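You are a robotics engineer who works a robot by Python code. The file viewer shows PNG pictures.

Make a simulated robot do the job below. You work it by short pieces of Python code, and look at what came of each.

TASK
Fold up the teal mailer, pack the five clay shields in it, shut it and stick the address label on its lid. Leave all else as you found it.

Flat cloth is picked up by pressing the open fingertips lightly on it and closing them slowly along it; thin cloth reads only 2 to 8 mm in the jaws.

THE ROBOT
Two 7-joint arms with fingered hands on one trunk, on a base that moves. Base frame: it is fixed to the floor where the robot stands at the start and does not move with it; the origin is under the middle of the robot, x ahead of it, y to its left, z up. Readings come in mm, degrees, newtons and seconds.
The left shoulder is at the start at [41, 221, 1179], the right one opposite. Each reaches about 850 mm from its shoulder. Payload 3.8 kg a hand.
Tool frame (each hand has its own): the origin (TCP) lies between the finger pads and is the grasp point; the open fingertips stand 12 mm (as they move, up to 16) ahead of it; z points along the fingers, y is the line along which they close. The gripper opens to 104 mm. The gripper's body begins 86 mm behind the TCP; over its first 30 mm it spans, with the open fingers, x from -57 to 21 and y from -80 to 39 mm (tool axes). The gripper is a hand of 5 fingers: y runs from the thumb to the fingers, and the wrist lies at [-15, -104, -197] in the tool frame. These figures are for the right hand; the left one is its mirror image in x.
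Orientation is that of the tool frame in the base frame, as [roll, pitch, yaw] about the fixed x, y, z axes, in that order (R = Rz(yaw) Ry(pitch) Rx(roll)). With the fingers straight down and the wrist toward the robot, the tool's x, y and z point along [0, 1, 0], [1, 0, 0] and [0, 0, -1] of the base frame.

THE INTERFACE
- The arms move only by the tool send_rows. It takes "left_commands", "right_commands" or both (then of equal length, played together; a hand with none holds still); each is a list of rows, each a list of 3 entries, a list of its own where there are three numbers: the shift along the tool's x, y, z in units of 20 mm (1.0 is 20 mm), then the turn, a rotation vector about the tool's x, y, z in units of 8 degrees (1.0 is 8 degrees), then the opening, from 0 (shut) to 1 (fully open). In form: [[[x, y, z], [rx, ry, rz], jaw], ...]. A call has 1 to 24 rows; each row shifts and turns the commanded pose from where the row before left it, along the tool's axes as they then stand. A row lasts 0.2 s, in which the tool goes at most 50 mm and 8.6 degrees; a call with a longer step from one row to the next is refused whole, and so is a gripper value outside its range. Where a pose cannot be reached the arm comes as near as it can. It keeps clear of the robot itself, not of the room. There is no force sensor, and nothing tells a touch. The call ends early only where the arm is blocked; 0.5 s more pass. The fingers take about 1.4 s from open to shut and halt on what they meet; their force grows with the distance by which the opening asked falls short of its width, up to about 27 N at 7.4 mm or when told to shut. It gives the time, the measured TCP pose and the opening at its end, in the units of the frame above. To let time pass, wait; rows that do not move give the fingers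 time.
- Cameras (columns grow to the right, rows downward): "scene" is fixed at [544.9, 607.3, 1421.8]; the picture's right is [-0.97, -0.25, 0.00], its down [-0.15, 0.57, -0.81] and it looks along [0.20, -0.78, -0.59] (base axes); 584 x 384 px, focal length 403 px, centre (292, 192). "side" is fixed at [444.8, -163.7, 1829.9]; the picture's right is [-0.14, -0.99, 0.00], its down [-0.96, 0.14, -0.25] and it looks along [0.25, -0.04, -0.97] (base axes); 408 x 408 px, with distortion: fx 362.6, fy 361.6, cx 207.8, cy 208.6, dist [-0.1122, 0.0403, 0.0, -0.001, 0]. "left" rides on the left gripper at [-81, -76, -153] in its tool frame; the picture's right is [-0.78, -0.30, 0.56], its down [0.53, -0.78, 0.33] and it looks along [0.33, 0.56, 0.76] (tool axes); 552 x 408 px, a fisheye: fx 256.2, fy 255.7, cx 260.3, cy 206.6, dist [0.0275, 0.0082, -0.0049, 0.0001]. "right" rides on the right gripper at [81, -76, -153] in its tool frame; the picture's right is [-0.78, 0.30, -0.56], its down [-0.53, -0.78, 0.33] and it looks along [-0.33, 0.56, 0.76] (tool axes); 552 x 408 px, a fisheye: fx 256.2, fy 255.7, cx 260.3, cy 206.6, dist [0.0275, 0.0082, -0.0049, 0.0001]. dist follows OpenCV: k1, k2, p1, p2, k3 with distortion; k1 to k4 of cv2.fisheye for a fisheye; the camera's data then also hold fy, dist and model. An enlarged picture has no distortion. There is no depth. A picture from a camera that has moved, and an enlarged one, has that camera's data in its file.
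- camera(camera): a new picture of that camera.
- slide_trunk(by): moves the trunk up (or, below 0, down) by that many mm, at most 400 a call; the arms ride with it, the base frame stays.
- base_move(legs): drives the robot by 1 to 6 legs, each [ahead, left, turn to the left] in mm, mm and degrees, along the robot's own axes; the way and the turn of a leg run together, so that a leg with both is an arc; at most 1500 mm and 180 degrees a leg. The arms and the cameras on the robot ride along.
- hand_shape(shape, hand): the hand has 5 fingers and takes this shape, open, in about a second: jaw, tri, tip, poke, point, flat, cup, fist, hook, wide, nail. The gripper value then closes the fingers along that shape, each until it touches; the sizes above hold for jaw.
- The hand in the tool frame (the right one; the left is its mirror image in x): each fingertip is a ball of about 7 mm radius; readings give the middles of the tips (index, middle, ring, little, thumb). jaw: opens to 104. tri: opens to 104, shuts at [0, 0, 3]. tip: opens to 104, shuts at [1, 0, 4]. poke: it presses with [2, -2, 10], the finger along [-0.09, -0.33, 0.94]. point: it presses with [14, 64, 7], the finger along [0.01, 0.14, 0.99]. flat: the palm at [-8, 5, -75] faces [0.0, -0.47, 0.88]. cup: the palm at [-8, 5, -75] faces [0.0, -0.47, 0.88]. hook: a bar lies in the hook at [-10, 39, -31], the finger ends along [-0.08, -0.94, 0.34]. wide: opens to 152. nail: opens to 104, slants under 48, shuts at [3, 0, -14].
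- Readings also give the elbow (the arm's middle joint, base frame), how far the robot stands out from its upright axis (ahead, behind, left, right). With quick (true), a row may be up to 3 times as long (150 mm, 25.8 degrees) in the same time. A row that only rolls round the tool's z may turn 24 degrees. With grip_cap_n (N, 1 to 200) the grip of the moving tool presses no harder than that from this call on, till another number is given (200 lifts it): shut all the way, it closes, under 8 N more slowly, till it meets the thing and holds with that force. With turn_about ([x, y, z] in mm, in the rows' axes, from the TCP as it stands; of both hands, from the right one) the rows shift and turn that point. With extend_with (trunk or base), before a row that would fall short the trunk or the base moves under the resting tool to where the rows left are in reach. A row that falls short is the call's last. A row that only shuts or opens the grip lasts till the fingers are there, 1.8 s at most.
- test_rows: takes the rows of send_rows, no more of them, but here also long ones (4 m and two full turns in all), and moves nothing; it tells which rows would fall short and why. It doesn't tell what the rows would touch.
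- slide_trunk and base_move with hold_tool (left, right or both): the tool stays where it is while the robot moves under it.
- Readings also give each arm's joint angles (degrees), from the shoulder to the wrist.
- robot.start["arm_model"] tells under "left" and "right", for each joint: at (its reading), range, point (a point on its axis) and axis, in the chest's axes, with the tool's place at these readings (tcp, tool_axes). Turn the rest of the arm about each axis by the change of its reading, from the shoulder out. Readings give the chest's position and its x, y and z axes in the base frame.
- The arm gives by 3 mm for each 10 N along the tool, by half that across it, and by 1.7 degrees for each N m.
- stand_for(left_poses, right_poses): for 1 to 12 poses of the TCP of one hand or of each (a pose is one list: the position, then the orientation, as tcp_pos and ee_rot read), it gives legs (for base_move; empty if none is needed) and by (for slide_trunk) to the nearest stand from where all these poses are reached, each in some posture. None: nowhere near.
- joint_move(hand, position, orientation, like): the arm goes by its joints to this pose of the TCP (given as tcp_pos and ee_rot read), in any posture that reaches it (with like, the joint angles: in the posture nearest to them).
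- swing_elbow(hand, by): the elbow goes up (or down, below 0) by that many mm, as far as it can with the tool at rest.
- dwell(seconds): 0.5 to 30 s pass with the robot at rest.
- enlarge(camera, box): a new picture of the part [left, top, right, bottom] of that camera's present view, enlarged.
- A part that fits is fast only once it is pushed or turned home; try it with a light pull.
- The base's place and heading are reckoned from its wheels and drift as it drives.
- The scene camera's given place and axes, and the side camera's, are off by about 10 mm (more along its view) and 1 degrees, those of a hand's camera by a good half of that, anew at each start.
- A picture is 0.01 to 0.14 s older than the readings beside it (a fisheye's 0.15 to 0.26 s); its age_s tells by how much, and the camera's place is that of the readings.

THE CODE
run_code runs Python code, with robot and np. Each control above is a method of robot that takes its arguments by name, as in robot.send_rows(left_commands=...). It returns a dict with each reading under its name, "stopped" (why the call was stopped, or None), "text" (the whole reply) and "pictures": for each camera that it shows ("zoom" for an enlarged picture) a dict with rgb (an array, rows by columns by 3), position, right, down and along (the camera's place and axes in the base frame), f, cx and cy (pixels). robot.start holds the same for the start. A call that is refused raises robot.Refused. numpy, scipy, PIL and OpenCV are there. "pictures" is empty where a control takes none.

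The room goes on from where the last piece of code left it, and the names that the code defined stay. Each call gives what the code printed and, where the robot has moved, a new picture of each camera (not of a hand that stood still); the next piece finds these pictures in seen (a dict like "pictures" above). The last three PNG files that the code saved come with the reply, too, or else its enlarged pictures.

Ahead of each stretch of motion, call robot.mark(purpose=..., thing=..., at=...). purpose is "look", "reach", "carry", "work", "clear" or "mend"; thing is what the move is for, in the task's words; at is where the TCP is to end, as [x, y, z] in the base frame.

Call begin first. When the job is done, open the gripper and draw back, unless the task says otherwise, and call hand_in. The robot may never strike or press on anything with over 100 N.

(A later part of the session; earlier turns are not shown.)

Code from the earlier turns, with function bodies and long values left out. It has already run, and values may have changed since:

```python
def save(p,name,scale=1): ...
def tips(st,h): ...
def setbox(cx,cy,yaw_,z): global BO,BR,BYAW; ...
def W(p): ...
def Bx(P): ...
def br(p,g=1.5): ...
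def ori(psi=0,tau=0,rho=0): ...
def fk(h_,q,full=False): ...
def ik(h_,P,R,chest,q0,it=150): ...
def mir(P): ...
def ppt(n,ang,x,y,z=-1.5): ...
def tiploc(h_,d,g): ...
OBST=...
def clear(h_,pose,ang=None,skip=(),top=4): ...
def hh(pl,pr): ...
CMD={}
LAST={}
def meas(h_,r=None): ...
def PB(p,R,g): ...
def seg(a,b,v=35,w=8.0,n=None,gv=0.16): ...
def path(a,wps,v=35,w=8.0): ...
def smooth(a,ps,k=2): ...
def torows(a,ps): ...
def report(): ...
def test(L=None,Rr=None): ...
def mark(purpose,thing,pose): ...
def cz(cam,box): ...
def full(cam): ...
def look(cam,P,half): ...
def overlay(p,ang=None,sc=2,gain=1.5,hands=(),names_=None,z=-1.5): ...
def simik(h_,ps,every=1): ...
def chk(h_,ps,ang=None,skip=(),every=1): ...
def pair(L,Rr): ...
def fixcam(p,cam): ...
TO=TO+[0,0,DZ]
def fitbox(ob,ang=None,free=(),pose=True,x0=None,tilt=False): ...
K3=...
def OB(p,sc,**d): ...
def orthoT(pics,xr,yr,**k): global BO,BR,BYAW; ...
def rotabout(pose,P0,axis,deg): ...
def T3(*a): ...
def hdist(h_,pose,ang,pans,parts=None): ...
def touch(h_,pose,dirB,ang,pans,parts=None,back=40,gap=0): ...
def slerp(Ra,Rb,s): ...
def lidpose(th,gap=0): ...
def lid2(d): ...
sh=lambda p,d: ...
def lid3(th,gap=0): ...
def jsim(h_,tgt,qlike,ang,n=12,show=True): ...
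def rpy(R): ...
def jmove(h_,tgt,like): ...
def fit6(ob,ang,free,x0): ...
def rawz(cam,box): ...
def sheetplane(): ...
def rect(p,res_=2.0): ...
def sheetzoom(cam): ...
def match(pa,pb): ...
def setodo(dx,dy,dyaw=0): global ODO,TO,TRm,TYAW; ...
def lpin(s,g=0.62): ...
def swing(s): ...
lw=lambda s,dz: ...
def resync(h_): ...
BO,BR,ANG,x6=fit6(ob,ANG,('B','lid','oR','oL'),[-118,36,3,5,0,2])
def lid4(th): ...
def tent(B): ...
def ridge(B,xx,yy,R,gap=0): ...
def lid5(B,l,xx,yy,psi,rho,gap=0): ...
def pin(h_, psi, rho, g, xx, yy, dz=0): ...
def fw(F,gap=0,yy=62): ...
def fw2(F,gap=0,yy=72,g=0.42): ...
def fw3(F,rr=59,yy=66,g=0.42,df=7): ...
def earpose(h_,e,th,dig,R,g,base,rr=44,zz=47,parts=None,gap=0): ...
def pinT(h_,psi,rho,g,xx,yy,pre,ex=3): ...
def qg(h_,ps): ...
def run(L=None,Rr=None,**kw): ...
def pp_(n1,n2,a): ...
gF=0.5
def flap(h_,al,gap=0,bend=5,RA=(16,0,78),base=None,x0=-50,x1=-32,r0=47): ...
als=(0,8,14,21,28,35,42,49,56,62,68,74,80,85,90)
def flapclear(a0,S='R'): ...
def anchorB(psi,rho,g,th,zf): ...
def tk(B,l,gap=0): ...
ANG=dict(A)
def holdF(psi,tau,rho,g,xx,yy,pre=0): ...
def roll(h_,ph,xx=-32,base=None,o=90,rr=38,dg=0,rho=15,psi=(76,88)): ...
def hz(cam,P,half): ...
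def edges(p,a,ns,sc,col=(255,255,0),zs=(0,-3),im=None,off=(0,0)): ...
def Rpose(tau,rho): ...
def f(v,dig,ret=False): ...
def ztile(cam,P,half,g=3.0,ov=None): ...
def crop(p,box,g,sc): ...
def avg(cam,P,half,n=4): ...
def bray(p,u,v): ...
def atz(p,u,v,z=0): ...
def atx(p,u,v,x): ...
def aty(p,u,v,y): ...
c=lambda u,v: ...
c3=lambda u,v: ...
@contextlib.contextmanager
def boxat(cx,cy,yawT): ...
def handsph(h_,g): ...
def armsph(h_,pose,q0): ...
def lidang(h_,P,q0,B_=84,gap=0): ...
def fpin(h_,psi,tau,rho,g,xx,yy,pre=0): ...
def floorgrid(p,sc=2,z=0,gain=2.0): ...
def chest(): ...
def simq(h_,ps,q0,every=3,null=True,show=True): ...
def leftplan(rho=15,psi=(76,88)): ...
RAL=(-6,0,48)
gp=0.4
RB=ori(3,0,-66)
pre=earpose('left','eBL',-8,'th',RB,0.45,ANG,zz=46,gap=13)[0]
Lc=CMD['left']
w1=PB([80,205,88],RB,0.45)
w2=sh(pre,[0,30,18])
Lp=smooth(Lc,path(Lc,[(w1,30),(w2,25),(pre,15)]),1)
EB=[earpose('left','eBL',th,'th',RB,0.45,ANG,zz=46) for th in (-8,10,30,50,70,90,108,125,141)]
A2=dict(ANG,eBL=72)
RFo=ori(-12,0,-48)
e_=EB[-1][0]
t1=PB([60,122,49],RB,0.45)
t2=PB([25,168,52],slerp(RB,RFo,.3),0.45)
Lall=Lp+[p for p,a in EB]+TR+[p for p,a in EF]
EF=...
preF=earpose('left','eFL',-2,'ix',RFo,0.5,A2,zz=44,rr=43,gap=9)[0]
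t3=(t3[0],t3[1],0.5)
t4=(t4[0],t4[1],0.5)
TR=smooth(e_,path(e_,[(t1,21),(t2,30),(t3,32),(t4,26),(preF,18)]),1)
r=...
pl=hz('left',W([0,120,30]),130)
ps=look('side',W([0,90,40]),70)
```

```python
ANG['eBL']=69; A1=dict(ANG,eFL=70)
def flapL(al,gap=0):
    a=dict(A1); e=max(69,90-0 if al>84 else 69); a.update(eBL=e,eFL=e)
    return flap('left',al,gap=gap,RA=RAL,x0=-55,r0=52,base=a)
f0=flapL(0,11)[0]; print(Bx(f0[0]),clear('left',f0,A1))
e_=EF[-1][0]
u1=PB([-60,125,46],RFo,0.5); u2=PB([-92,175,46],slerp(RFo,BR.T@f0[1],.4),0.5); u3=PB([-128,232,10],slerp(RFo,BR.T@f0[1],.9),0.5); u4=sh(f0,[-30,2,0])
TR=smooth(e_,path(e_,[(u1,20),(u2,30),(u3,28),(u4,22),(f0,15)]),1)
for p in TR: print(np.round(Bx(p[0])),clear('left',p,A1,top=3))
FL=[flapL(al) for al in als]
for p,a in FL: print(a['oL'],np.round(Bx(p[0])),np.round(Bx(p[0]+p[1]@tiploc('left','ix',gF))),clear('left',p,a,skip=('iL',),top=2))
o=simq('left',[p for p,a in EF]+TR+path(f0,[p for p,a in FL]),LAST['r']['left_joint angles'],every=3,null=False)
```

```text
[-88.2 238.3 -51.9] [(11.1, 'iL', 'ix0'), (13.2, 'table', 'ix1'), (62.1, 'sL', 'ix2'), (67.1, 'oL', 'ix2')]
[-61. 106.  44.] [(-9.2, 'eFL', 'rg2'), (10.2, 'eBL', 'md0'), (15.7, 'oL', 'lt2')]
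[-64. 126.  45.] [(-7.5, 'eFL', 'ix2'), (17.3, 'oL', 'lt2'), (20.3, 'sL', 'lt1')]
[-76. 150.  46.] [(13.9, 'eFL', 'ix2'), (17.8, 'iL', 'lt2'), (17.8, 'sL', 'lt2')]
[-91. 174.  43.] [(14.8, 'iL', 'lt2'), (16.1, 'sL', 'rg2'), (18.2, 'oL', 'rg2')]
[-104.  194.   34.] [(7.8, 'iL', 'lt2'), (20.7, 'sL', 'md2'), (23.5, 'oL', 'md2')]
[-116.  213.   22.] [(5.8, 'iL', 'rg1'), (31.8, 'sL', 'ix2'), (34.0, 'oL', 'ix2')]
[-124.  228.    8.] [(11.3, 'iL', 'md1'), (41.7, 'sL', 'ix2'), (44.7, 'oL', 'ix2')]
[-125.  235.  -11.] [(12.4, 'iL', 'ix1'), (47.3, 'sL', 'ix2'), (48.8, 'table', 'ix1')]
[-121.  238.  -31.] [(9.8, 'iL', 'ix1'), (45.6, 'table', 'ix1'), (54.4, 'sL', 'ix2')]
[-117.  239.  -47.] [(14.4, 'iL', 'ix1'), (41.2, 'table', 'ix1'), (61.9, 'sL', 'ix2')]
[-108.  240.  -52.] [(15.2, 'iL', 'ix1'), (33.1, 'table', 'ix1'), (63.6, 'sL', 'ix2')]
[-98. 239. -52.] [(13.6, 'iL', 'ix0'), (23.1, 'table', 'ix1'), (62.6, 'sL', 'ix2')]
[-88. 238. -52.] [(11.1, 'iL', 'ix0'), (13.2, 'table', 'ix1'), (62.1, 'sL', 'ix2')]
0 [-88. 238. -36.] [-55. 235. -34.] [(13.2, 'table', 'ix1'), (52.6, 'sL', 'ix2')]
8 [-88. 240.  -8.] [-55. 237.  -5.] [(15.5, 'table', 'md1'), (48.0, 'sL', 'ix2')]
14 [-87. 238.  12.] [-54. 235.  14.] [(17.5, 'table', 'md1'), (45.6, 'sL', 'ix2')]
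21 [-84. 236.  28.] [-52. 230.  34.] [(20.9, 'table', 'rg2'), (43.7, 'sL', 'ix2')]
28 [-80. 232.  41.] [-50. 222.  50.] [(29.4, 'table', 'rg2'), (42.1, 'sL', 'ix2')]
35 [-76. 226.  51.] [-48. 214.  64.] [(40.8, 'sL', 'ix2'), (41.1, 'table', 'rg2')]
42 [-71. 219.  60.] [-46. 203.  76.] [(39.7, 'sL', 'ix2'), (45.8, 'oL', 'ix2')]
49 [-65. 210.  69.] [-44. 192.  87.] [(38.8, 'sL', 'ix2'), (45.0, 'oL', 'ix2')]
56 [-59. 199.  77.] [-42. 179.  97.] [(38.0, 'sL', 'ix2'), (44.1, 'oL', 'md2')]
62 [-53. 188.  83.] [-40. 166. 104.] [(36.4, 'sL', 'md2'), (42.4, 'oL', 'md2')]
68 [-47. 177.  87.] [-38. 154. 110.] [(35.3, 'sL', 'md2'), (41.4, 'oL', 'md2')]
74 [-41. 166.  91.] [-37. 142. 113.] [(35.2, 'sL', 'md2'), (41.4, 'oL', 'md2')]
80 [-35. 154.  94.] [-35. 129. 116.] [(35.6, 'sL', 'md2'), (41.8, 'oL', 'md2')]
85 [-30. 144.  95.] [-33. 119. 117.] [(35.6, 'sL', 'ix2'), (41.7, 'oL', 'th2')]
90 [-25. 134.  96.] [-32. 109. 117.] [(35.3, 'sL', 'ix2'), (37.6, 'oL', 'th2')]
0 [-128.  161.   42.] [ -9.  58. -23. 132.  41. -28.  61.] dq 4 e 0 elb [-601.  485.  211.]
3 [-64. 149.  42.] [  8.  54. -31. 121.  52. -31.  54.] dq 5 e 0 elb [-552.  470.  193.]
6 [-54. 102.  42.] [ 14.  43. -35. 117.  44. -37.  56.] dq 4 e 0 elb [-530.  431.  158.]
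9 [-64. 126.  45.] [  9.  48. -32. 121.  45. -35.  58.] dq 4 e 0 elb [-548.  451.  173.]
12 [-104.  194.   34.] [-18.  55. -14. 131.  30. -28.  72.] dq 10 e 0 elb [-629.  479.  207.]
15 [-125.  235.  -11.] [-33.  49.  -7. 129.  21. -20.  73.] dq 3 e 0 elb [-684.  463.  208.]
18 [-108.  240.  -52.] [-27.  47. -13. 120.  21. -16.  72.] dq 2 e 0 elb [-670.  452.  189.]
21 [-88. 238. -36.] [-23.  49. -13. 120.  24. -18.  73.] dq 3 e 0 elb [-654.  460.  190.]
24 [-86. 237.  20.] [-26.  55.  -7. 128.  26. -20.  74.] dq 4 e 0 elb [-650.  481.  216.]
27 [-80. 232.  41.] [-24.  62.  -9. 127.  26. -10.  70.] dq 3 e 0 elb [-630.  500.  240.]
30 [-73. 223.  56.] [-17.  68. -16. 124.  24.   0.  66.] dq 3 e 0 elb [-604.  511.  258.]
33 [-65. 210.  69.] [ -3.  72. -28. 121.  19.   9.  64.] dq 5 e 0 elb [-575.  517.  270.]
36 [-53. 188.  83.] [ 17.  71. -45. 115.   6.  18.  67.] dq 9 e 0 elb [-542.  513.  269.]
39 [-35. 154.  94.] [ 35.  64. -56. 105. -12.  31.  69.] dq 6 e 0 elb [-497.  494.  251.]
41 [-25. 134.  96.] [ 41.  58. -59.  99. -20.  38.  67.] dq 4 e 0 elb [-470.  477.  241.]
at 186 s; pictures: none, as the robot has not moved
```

```python
u2=PB([-100,175,48],slerp(RFo,BR.T@f0[1],.4),0.5); u3=PB([-137,228,14],slerp(RFo,BR.T@f0[1],.9),0.5); u4=sh(f0,[-36,2,0])
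TR=smooth(e_,path(e_,[(u1,20),(u2,32),(u3,28),(u4,23),(f0,18)]),1)
print([clear('left',p,A1,top=1)[0][0] for p in TR])
AR=dict(ANG,eBL=90,eFL=90)
phs=(10,30,50,68,85,98,110,122,135,148,160,170,180)
for rho,psi in [(15,(76,88)),(8,(86,88)),(15,(86,88)),(0,(88,88))]:
    RO=[roll('left',ph,base=AR,rho=rho,psi=psi) for ph in phs]
    ps_=[p for p,a in EF]+TR+path(f0,[p for p,a in FL]); n0=len(ps_); ps_+=path(FL[-1][0],[p for p,a in RO])
    o=simq('left',ps_,LAST['r']['left_joint angles'],null=False,show=False)
    print(rho,psi,'max dq',round(max(x[1] for x in o))); 
    for x in o[n0::3]+[o[-1]]: print('   ',np.round(x[0]),round(x[1]))
    print([(ph,clear('left',p,a,skip=('iL','sL','oL','eFL','eBL'),top=1)[0]) for ph,(p,a) in zip(phs,RO)][::2])
```

```text
[-9.2, -6.4, 4.6, 19.1, 16.8, 14.3, 14.7, 20.4, 20.6, 15.6, 17.5, 16.2, 14.3, 11.1]
15 (76, 88) max dq 25
    [ 40.  59. -58. 102. -20.  34.  65.] 5
    [ 34.  60. -55. 111. -20.  20.  60.] 4
    [ 67.  60. -90. 114. -33.   3.  82.] 23
    [ 108.   45. -132.  113.  -21.   -6.   91.] 7
    [ 123.   25. -146.  110.   -8.   -5.   94.] 5
    [ 126.   19. -146.  109.    1.   -4.   90.] 3
    [ 126.   19. -146.  109.    1.   -4.   90.] 3
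[(10, (51.7, 'F', 'th2')), (50, (37.5, 'F', 'th2')), (85, (29.7, 'F', 'th2')), (110, (26.3, 'F', 'ix2')), (135, (20.3, 'F', 'ix1')), (160, (15.4, 'F', 'ix0')), (180, (13.5, 'F', 'ix0'))]
8 (86, 88) max dq 14
    [ 42.  58. -59.  99. -21.  38.  68.] 1
    [ 44.  57. -60. 101. -22.  36.  70.] 1
    [ 60.  56. -78. 104. -39.  25.  90.] 12
    [  87.   51. -106.  105.  -62.   18.  124.] 10
    [ 105.   40. -125.  104.  -79.   19.  153.] 6
    [ 108.   36. -129.  103.  -82.   22.  159.] 1
    [ 108.   36. -129.  103.  -82.   22.  159.] 1
[(10, (45.9, 'wL', 'lt1')), (50, (39.6, 'F', 'th2')), (85, (33.5, 'F', 'ix2')), (110, (27.5, 'F', 'ix2')), (135, (22.8, 'F', 'ix1')), (160, (20.0, 'F', 'ix1')), (180, (19.0, 'F', 'ix0'))]
15 (86, 88) max dq 18
    [ 41.  58. -59. 100. -21.  38.  66.] 1
    [ 42.  58. -58. 103. -23.  35.  64.] 1
    [ 59.  57. -77. 106. -41.  21.  85.] 13
    [  96.   50. -118.  109.  -67.    8.  127.] 13
    [ 125.   22. -146.  110.  -52.   -5.  140.] 11
    [ 128.   17. -146.  110.  -32.   -5.  125.] 5
    [ 128.   17. -146.  110.  -32.   -5.  125.] 5
[(10, (51.3, 'wL', 'lt1')), (50, (43.2, 'F', 'th2')), (85, (33.5, 'F', 'ix2')), (110, (25.8, 'F', 'ix2')), (135, (19.6, 'F', 'ix1')), (160, (15.4, 'F', 'ix0')), (180, (13.5, 'F', 'ix0'))]
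0 (88, 88) max dq 11
    [ 43.  57. -60.  98. -21.  39.  70.] 3
    [ 47.  56. -63.  97. -21.  40.  78.] 3
    [ 52.  54. -69.  97. -28.  36.  84.] 3
    [ 75.  51. -91.  99. -51.  29. 114.] 8
    [  90.   44. -107.   99.  -67.   31.  138.] 8
    [  95.   40. -112.   97.  -73.   35.  147.] 1
    [  96.   39. -113.   97.  -74.   35.  148.] 1
[(10, (38.1, 'wL', 'lt0')), (50, (36.4, 'F', 'th2')), (85, (33.5, 'F', 'ix2')), (110, (28.8, 'F', 'ix2')), (135, (25.7, 'F', 'ix1')), (160, (25.0, 'F', 'ix1')), (180, (21.9, 'base', 'md2'))]
at 186 s; pictures: none, as the robot has not moved
```

```python
def swingq(h_,pose,q0,dz):
    q=np.array(q0,float); cp,cR=chest(); z0=(cp+fk(h_,q,True)[2]@cR.T)[3,2]
    for i in range(400):
        pp,RR,pts,axs=fk(h_,q,True); J=np.r_[np.cross(axs,pp-pts).T/200,axs.T]; n=np.linalg.svd(J)[2][-1]
        z=(cp+pts@cR.T)[3,2]
        if abs(z-z0)>=abs(dz): break
        z2=(cp+fk(h_,q+n*0.5,True)[2]@cR.T)[3,2]; s=np.sign((z2-z)*dz)
        q=ik(h_,pose[0],pose[1],chest(),q+s*n*1.0,it=3)[0]
    return q
RO=[roll('left',ph,base=AR,rho=12,psi=(80,88)) for ph in phs]
qn=LAST['r']['left_joint angles']
for dz in (-50,-80,-105):
    q0=swingq('left',CMD['left'],qn,dz); print(dz,np.round(q0))
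    ps_=[p for p,a in EF]+TR+path(f0,[p for p,a in FL]); n0=len(ps_); ps_+=path(FL[-1][0],[p for p,a in RO])
    o=simq('left',ps_,q0,null=False,show=False); print('max dq',round(max(x[1] for x in o)))
    for x in o[4::6]+[o[-1]]: print('   ',np.round(x[0]),round(x[1]))
```

```text
-50 [-20.  41. -10. 133.  48. -39.  41.]
max dq 19
    [  2.  36. -18. 119.  51. -44.  40.] 3
    [ -4.  36. -16. 124.  46. -44.  44.] 5
    [-36.  36.  -1. 130.  37. -26.  47.] 3
    [-25.  37.  -6. 120.  40. -24.  46.] 3
    [-26.  53.  -4. 127.  51. -15.  38.] 5
    [  8.  76. -42. 121.  45.  12.  41.] 8
    [ 45.  66. -69. 105.  -1.  30.  60.] 6
    [ 48.  62. -69. 107.  -8.  25.  54.] 3
    [ 106.   46. -130.  110.  -23.    1.   93.] 8
    [ 125.   19. -146.  107.  -13.    1.  105.] 1
    [ 125.   19. -146.  107.  -13.    1.  105.] 1
-80 [-22.  27.  -5. 133.  49. -49.  28.]
max dq 12
    [ -2.  24. -11. 119.  50. -53.  30.] 3
    [ -7.  24.  -9. 124.  46. -52.  34.] 4
    [-36.  23.   3. 130.  45. -33.  30.] 4
    [-26.  24.   1. 120.  48. -32.  29.] 3
    [-26.  37.   3. 127.  62. -27.  17.] 5
    [-17.  44.  -2. 121. 102. -26. -35.] 7
    [  6.  33. -10. 105. 111. -52. -75.] 6
    [ 10.  31. -14. 107. 105. -51. -82.] 2
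    [ 26.  35. -34. 110.  67. -53. -44.] 4
    [ 37.  32. -43. 106.  54. -70. -34.] 1
    [ 37.  32. -43. 106.  54. -70. -34.] 1
-105 [-22.   5.   2. 133.  47. -64.  12.]
max dq 9
    [ -4.   4.  -0. 119.  44. -66.  16.] 2
    [ -9.   4.  -0. 124.  42. -65.  18.] 4
    [-33.   1.  10. 130.  49. -48.   9.] 3
    [-24.   3.  10. 120.  50. -47.   9.] 3
    [-23.  10.  12. 127.  62. -49.  -2.] 5
    [-16.  17.   9. 121.  83. -50. -33.] 5
    [  5.  19.   0. 105.  98. -65. -71.] 7
    [  8.  17.  -4. 107.  93. -63. -80.] 2
    [ 18.  22. -20. 110.  59. -65. -51.] 3
    [ 28.  21. -31. 106.  46. -79. -42.] 1
    [ 28.  21. -31. 106.  46. -79. -42.] 1
at 186 s; pictures: none, as the robot has not moved
```

```python
mark('work','mailer: fold the front left ear in',EF[-1][0])
r=robot.swing_elbow(hand='left',by=-92); LAST['r']=r; print(r['stopped']); report()
r=run([p for p,a in EF],None)
pl=hz('left',W([-30,90,40]),110); save(overlay(pl,EF[-1][1],2,1.6,names_=['eFL','eBL','F','base']),'a.png',1)
if not r['stopped']:
    mark('reach','mailer: left side flap',f0); r=run(TR,None)
pl=hz('left',W([-40,190,0]),130); save(overlay(pl,A1,2,1.6,hands=('left',)),'b.png',1)
ps=look('side',W([0,130,40]),70); save(overlay(ps,A1,2,1.5,hands=('left',)),'c.png',1)
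```

```text
None
left tcpB [-141.   161.5   43.4] err [-1.3  0.7  1.7] rot [0.1 0.  0. ] gap 51.4 q [-22.  24.  -4. 134.  49. -51.  27.] elbT [-684.  362.  125.]
right tcpB [ -9.  -43.5  18.9] err [1.1 1.3 6. ] rot [ 0.5 -1.2 -0.1] gap 41.4 q [ 62.  13. -47.  53.  72. -99. -69.] elbT [-334. -246.  227.]
left tcpB [-62.9  85.2  43.1] err [-0.7 -1.2  1.4] rot [ 0.1 -0.1  0.2] gap 52.9 q [  0.  16. -15. 119.  39. -55.  33.] elbT [-583.  315.   92.]
right tcpB [ -8.3 -43.7  18.6] err [1.8 1.1 5.7] rot [ 0.7 -1.4  0.1] gap 41.4 q [ 62.  13. -47.  53.  72. -99. -69.] elbT [-332. -246.  231.]
left tcpB [-87.4 238.3 -51.3] err [0.8 0.  0.6] rot [-0.4  0.2 -0.2] gap 52.4 q [-26.  22.   1. 118.  51. -32.  24.] elbT [-702.  353.  128.]
right tcpB [ -8.1 -44.   18.2] err [1.9 0.8 5.3] rot [ 0.6 -1.3  0. ] gap 41.4 q [ 62.  13. -47.  53.  72. -99. -69.] elbT [-332. -244.  228.]
at 193 s; pictures: scene, left, side, a.png, b.png, c.png
```

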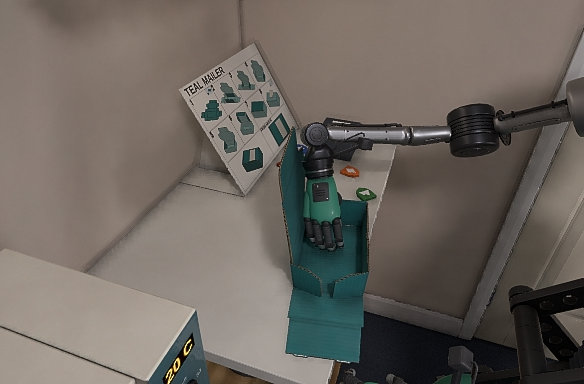

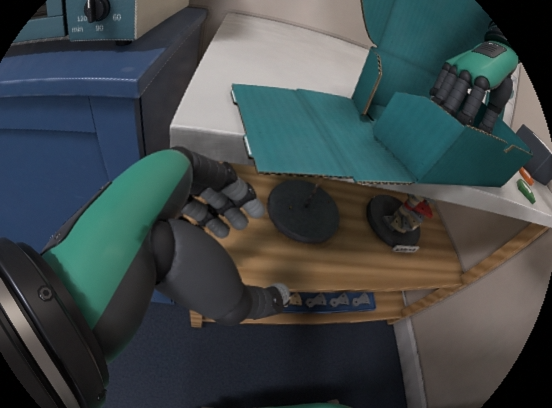

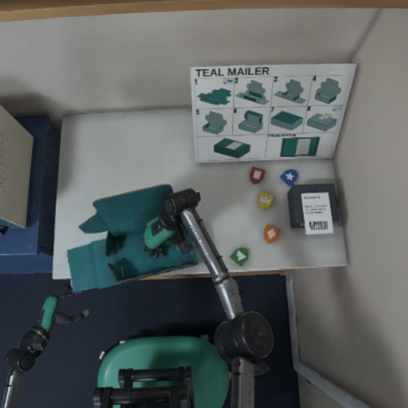

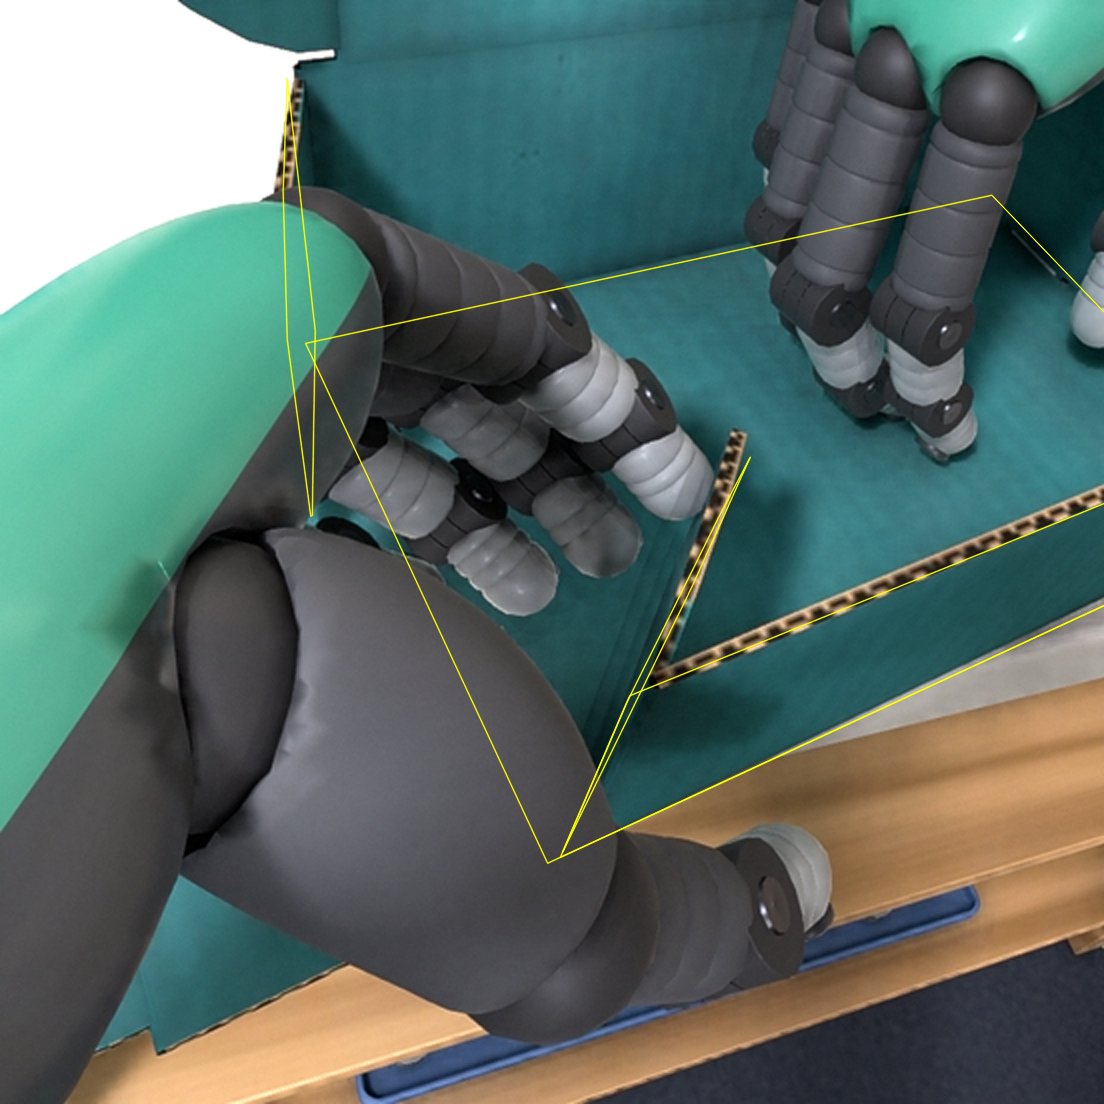

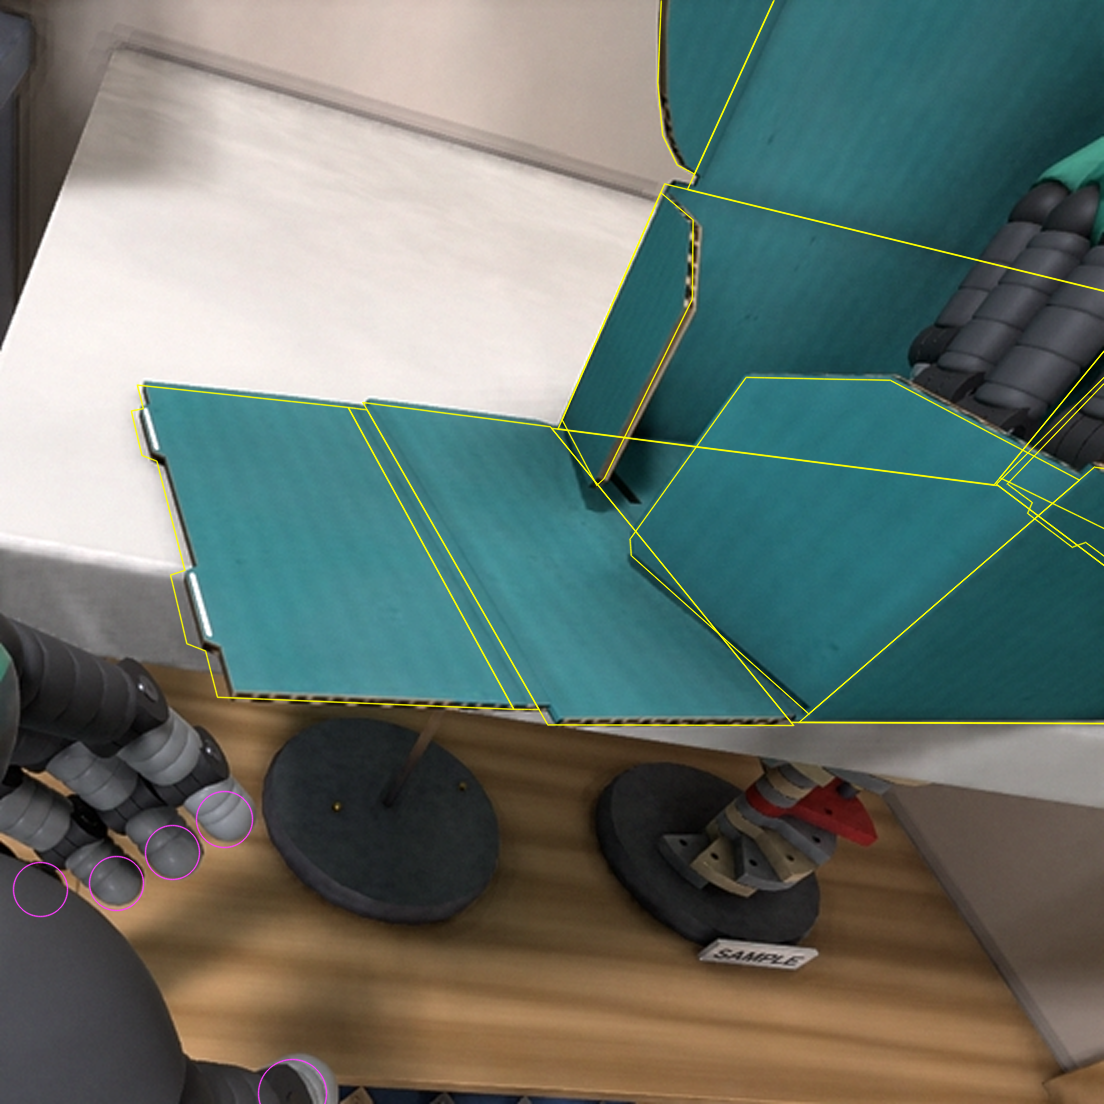

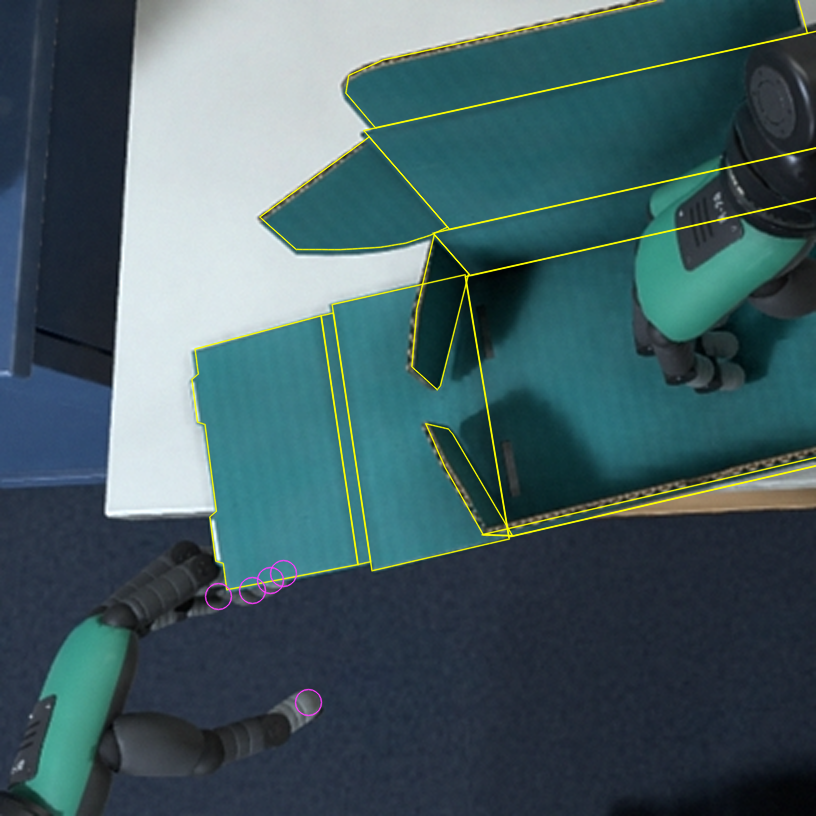

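```python
def flapL(al,gap=0):
    a=dict(A1); e=70 if al<80 else 90; a.update(eBL=e,eFL=e)
    return flap('left',al,gap=gap,RA=RAL,x0=-54,r0=48,base=a)
FL=[flapL(al) for al in als]
print([clear('left',p,None,top=1)[0][0] for p,a in FL[:6]])
i74=als.index(74)
Lp=path(CMD['left'],[(p,24) for p,a in FL[:i74+1]])
mark('work','mailer: raise the left side wall',FL[i74][0])
r=run(Lp,None)
a=FL[i74][1]
pl=hz('left',W([20,140,90]),130); save(overlay(pl,a,2,1.6,hands=('left',)),'b.png',1)
ps=look('side',W([20,120,80]),55); save(overlay(ps,a,2,1.5,hands=('left',)),'c.png',1)
pc=look('scene',W([40,130,100]),70); save(overlay(pc,a,2,1.5,hands=('left',)),'a.png',1)
```

```text
[11.5, 13.7, 15.6, 18.9, 28.0, 40.7]
left tcpB [-40.  166.1  92.5] err [0.8 0.1 1.6] rot [-0.2 -0.1 -0. ] gap 51.8 q [  0.  31.  -5. 109. 107. -51. -67.] elbT [-578.  392.  125.]
right tcpB [ -7.3 -44.1  19. ] err [2.7 0.7 6.1] rot [ 0.5 -1.1 -0.2] gap 41.4 q [ 62.  13. -47.  52.  72. -99. -70.] elbT [-331. -243.  229.]
at 197 s; pictures: scene, left, side, b.png, c.png, a.png
```

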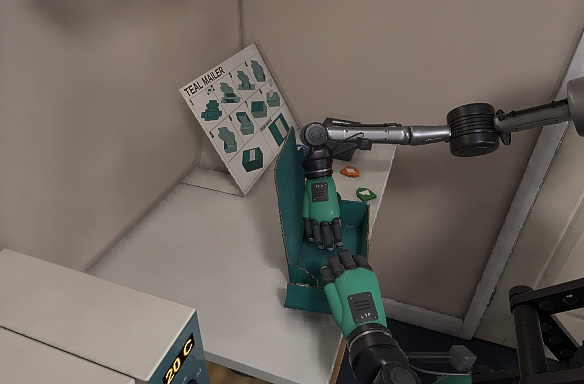

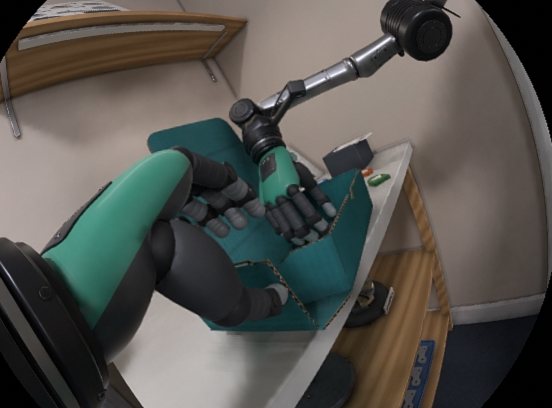

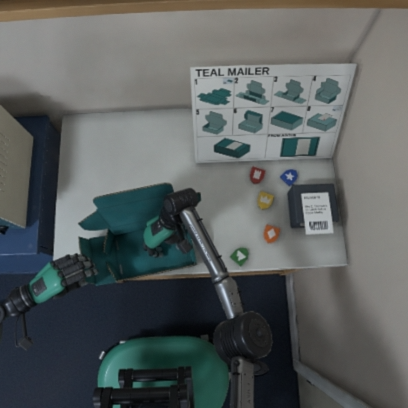

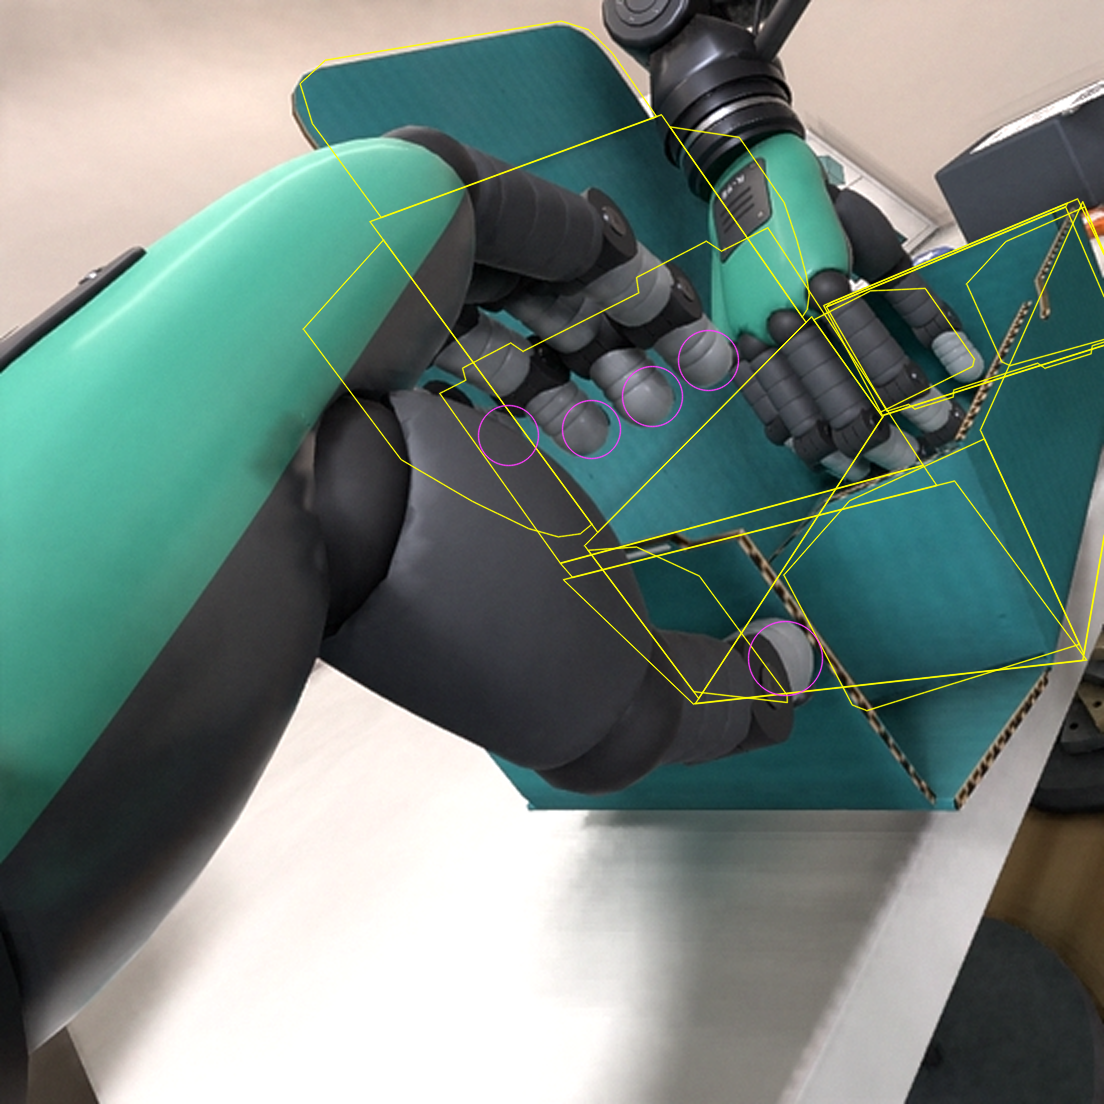

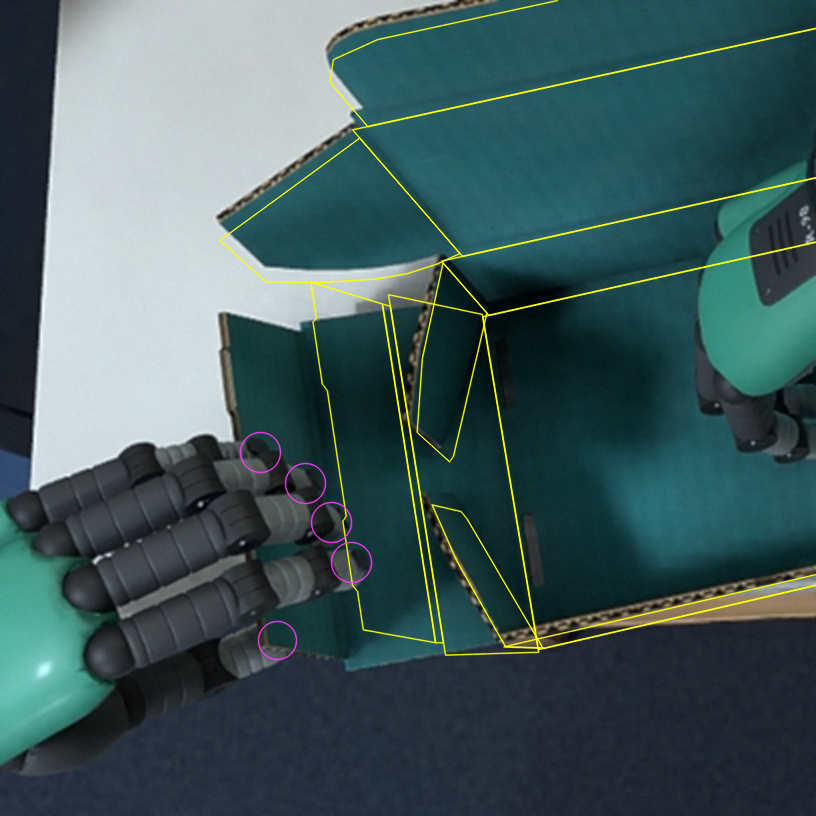

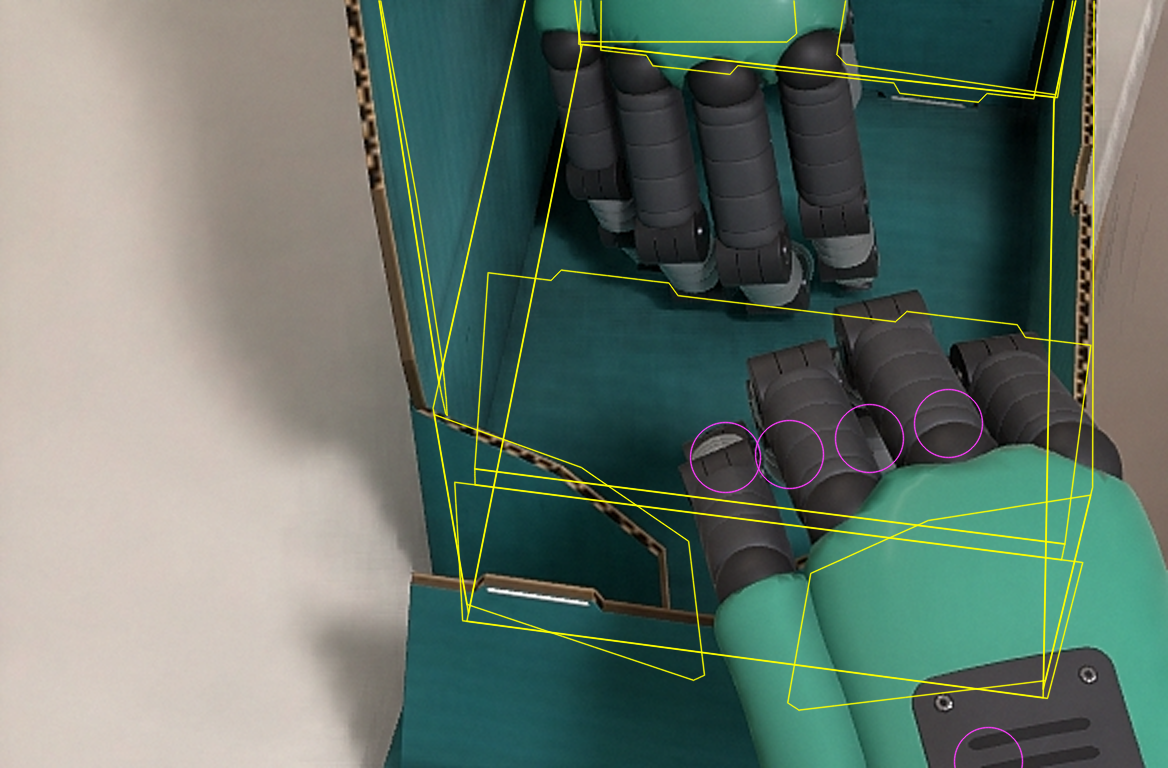

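```python
ps=look('side',W([0,130,40]),50); save(br(ps,2.2),'a.png',2)
pl=hz('left',W([-40,130,25]),60); save(br(pl,2.2),'b.png',2)
pr=hz('right',W([-10,120,25]),70); save(br(pr,2.2),'c.png',2)
print(Bx(tips(LAST['r'],'left')))
```

```text
[[-35.  141.7 114.6]
 [-19.4 146.7 112.9]
 [ -3.7 153.7 112.5]
 [  8.8 165.1 121. ]
 [-49.4 185.5  66. ]]
at 197 s; pictures: a.png, b.png, c.png
```

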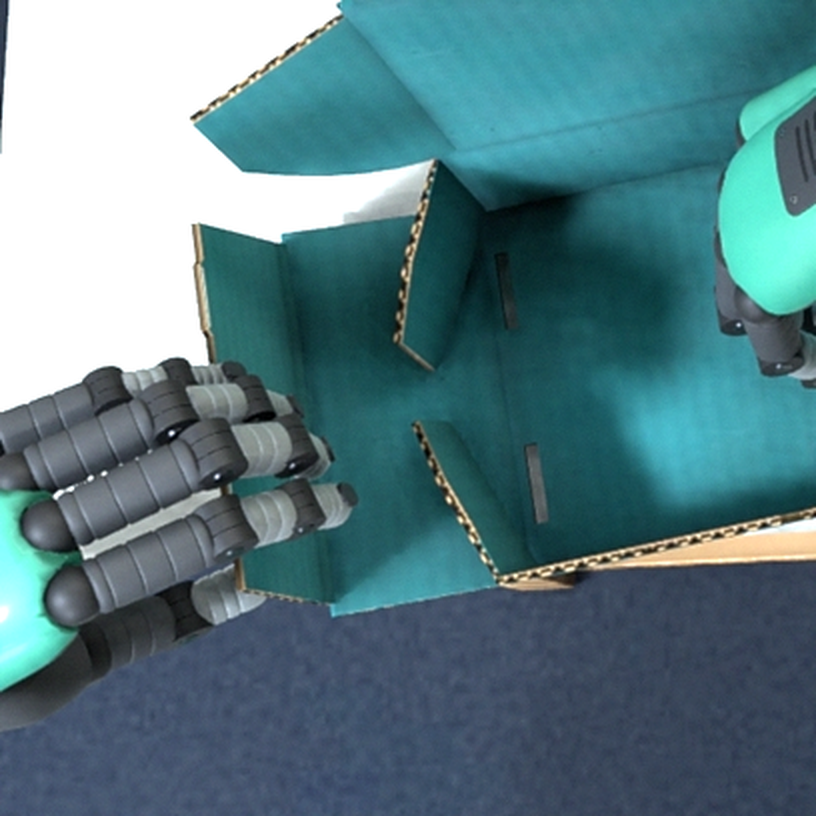

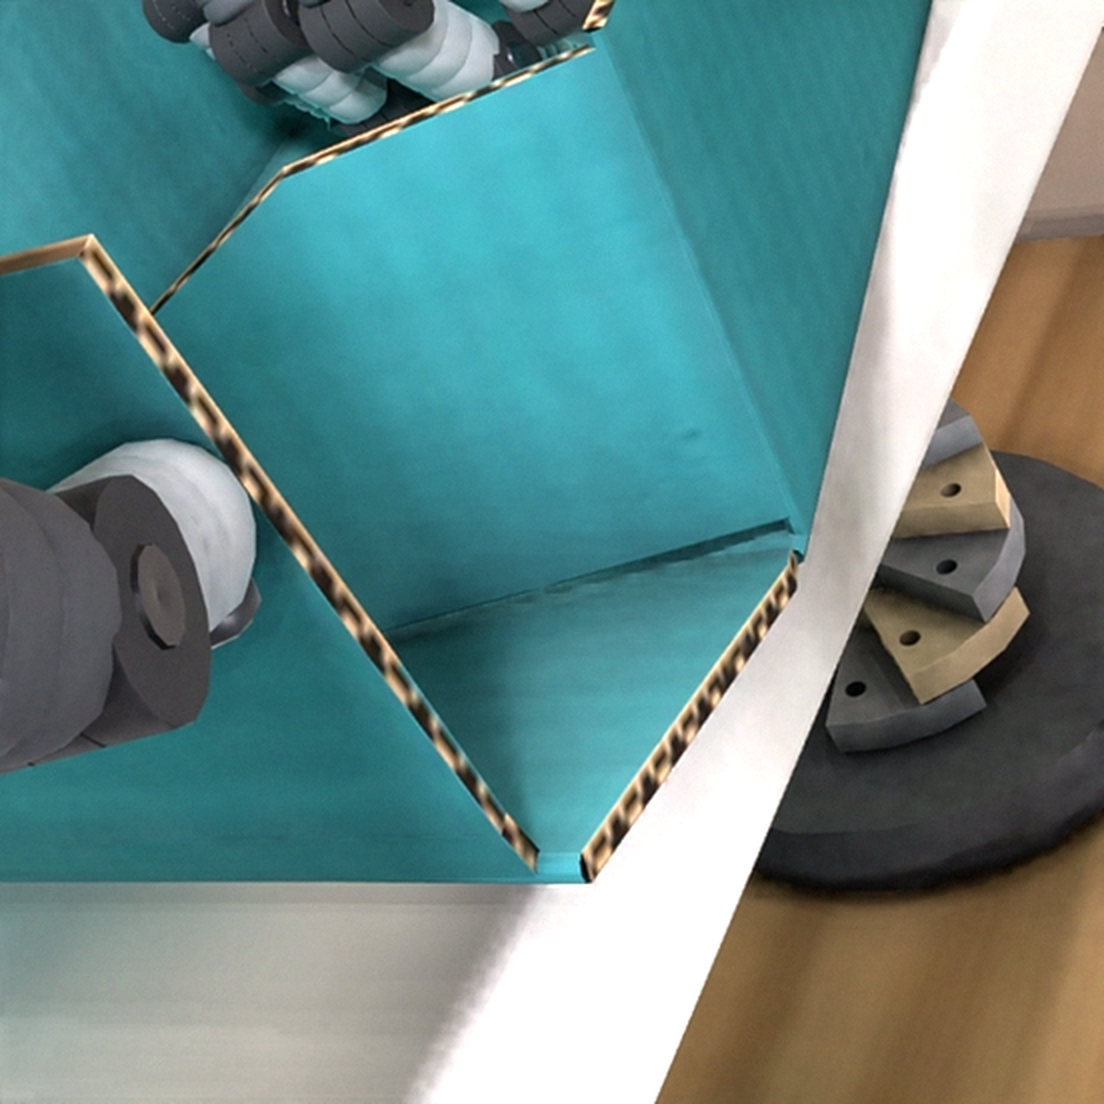

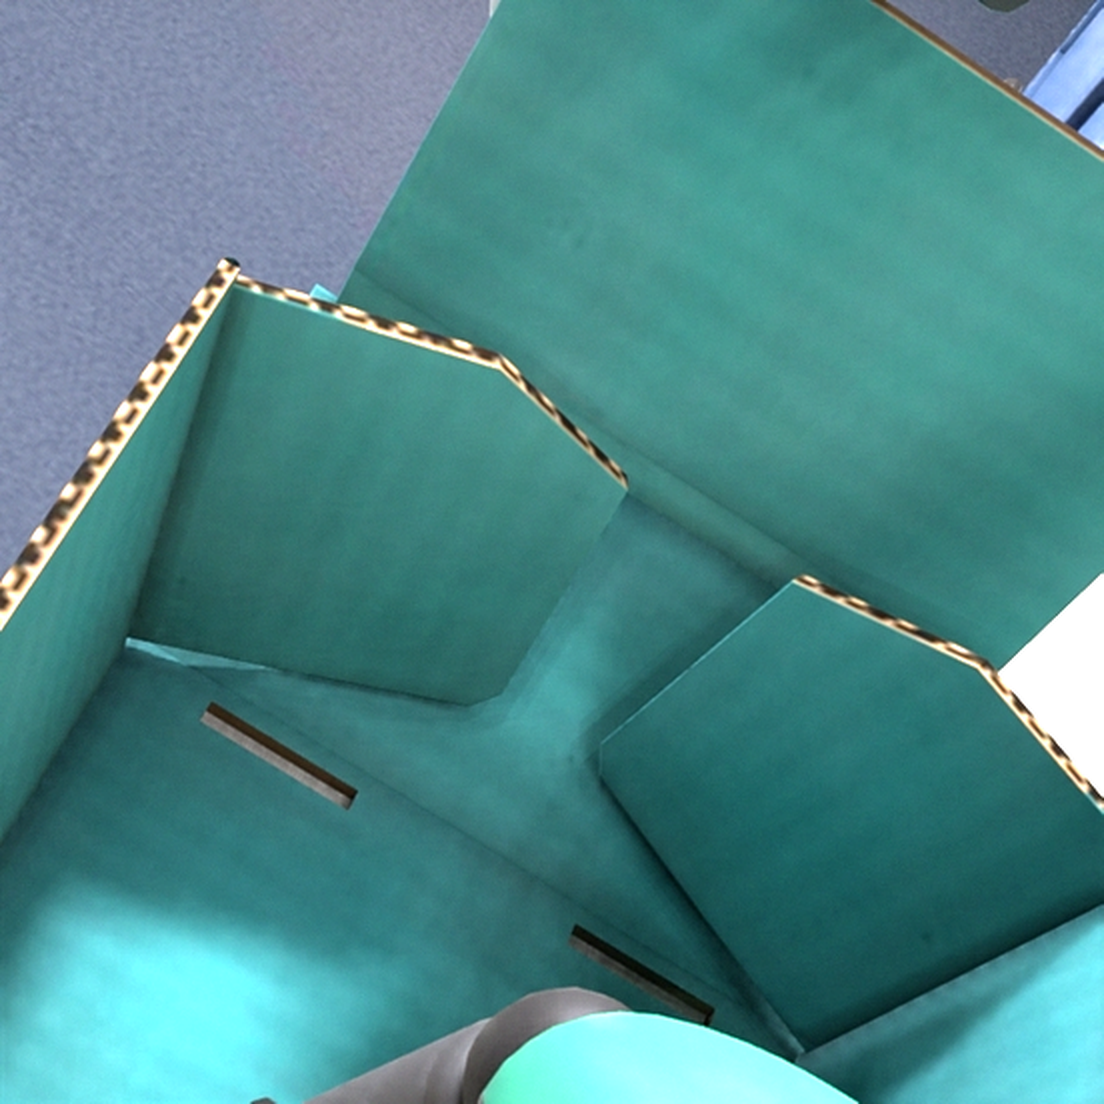

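```python
K3['oLF0']=('oL',-68,177,0)
ob=OB(ps,2,oLB=(282,236),oLF0=(331,612),iLBm=(197,227),iLFm=(243,590),sLB=(506,291),sLF=(537,483),eLF=(417,424),eLB=(398,343),fLm=(499,578),bL=(435,162),wLm=(194,121))
ob+=OB(pl,2,iLFm=(88,245),oLF=(588,880))+OB(pr,2,fLm=(230,266),aLF=(502,360),eLF=(628,485),eLB=(798,580),aLB=(988,668),sLF=(280,756),sLB=(640,975))
x,A=fitbox(ob,dict(ANG,eFL=70,oL=15,sL=30,iL=30),free=('eBL','eFL','lid','B','F','oL','iL'))
print(Bx([x[0],x[1],TO[2]]))
setbox(x[0],x[1],x[2],TO[2]); ANG.update(A)
for e,sx in(('eFL',-1),('eBL',1)): print(e,ppt(e,ANG,sx*70,165,-3),ppt(e,ANG,sx*73,168,-3),pp_(e,'oL',ANG))
p2=avg('scene',W([-35,-102,25]),24,3); save(br(p2,3.5),'b.png',1)
pr2=hz('right',W([-10,-102,50]),110); save(br(pr2,2),'c.png',2)
```

```text
centre T [-101.7  -29.6   -0. ] yawT 9.55 pitch -0.0 {'eBL': 66.1, 'eFL': 67.6, 'lid': -3.2, 'B': 84.5, 'F': 86.2, 'oL': 19.2, 'iL': 37.2} res [ 0.8 -1.5  1.6  0.6 -0.4 -1.6 -0.2 -0.4  1.5 -0.7  1.  -0.5  0.5 -1.8  1.1 -0.7 -0.  -1.   0.5 -2.5 -0.7  0.1  0.9  0.4  1.1 -0.3  1.2 -1.7 -0.4 -1.2 -0.6
 -1.2 -0.5 -2.5 -1.4 -2.8 -0.1 -1.8  1.1 -1.9]
[5.5 0.2 0. ]
eFL [-13.3 129.9   5.1] [-10.8 131.    8.2] -2.9991949268811684
eBL [ 14.2 131.3   6.6] [ 11.8 132.5   9.8] -2.336323998465042
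at 197 s; pictures: b.png, c.png
```

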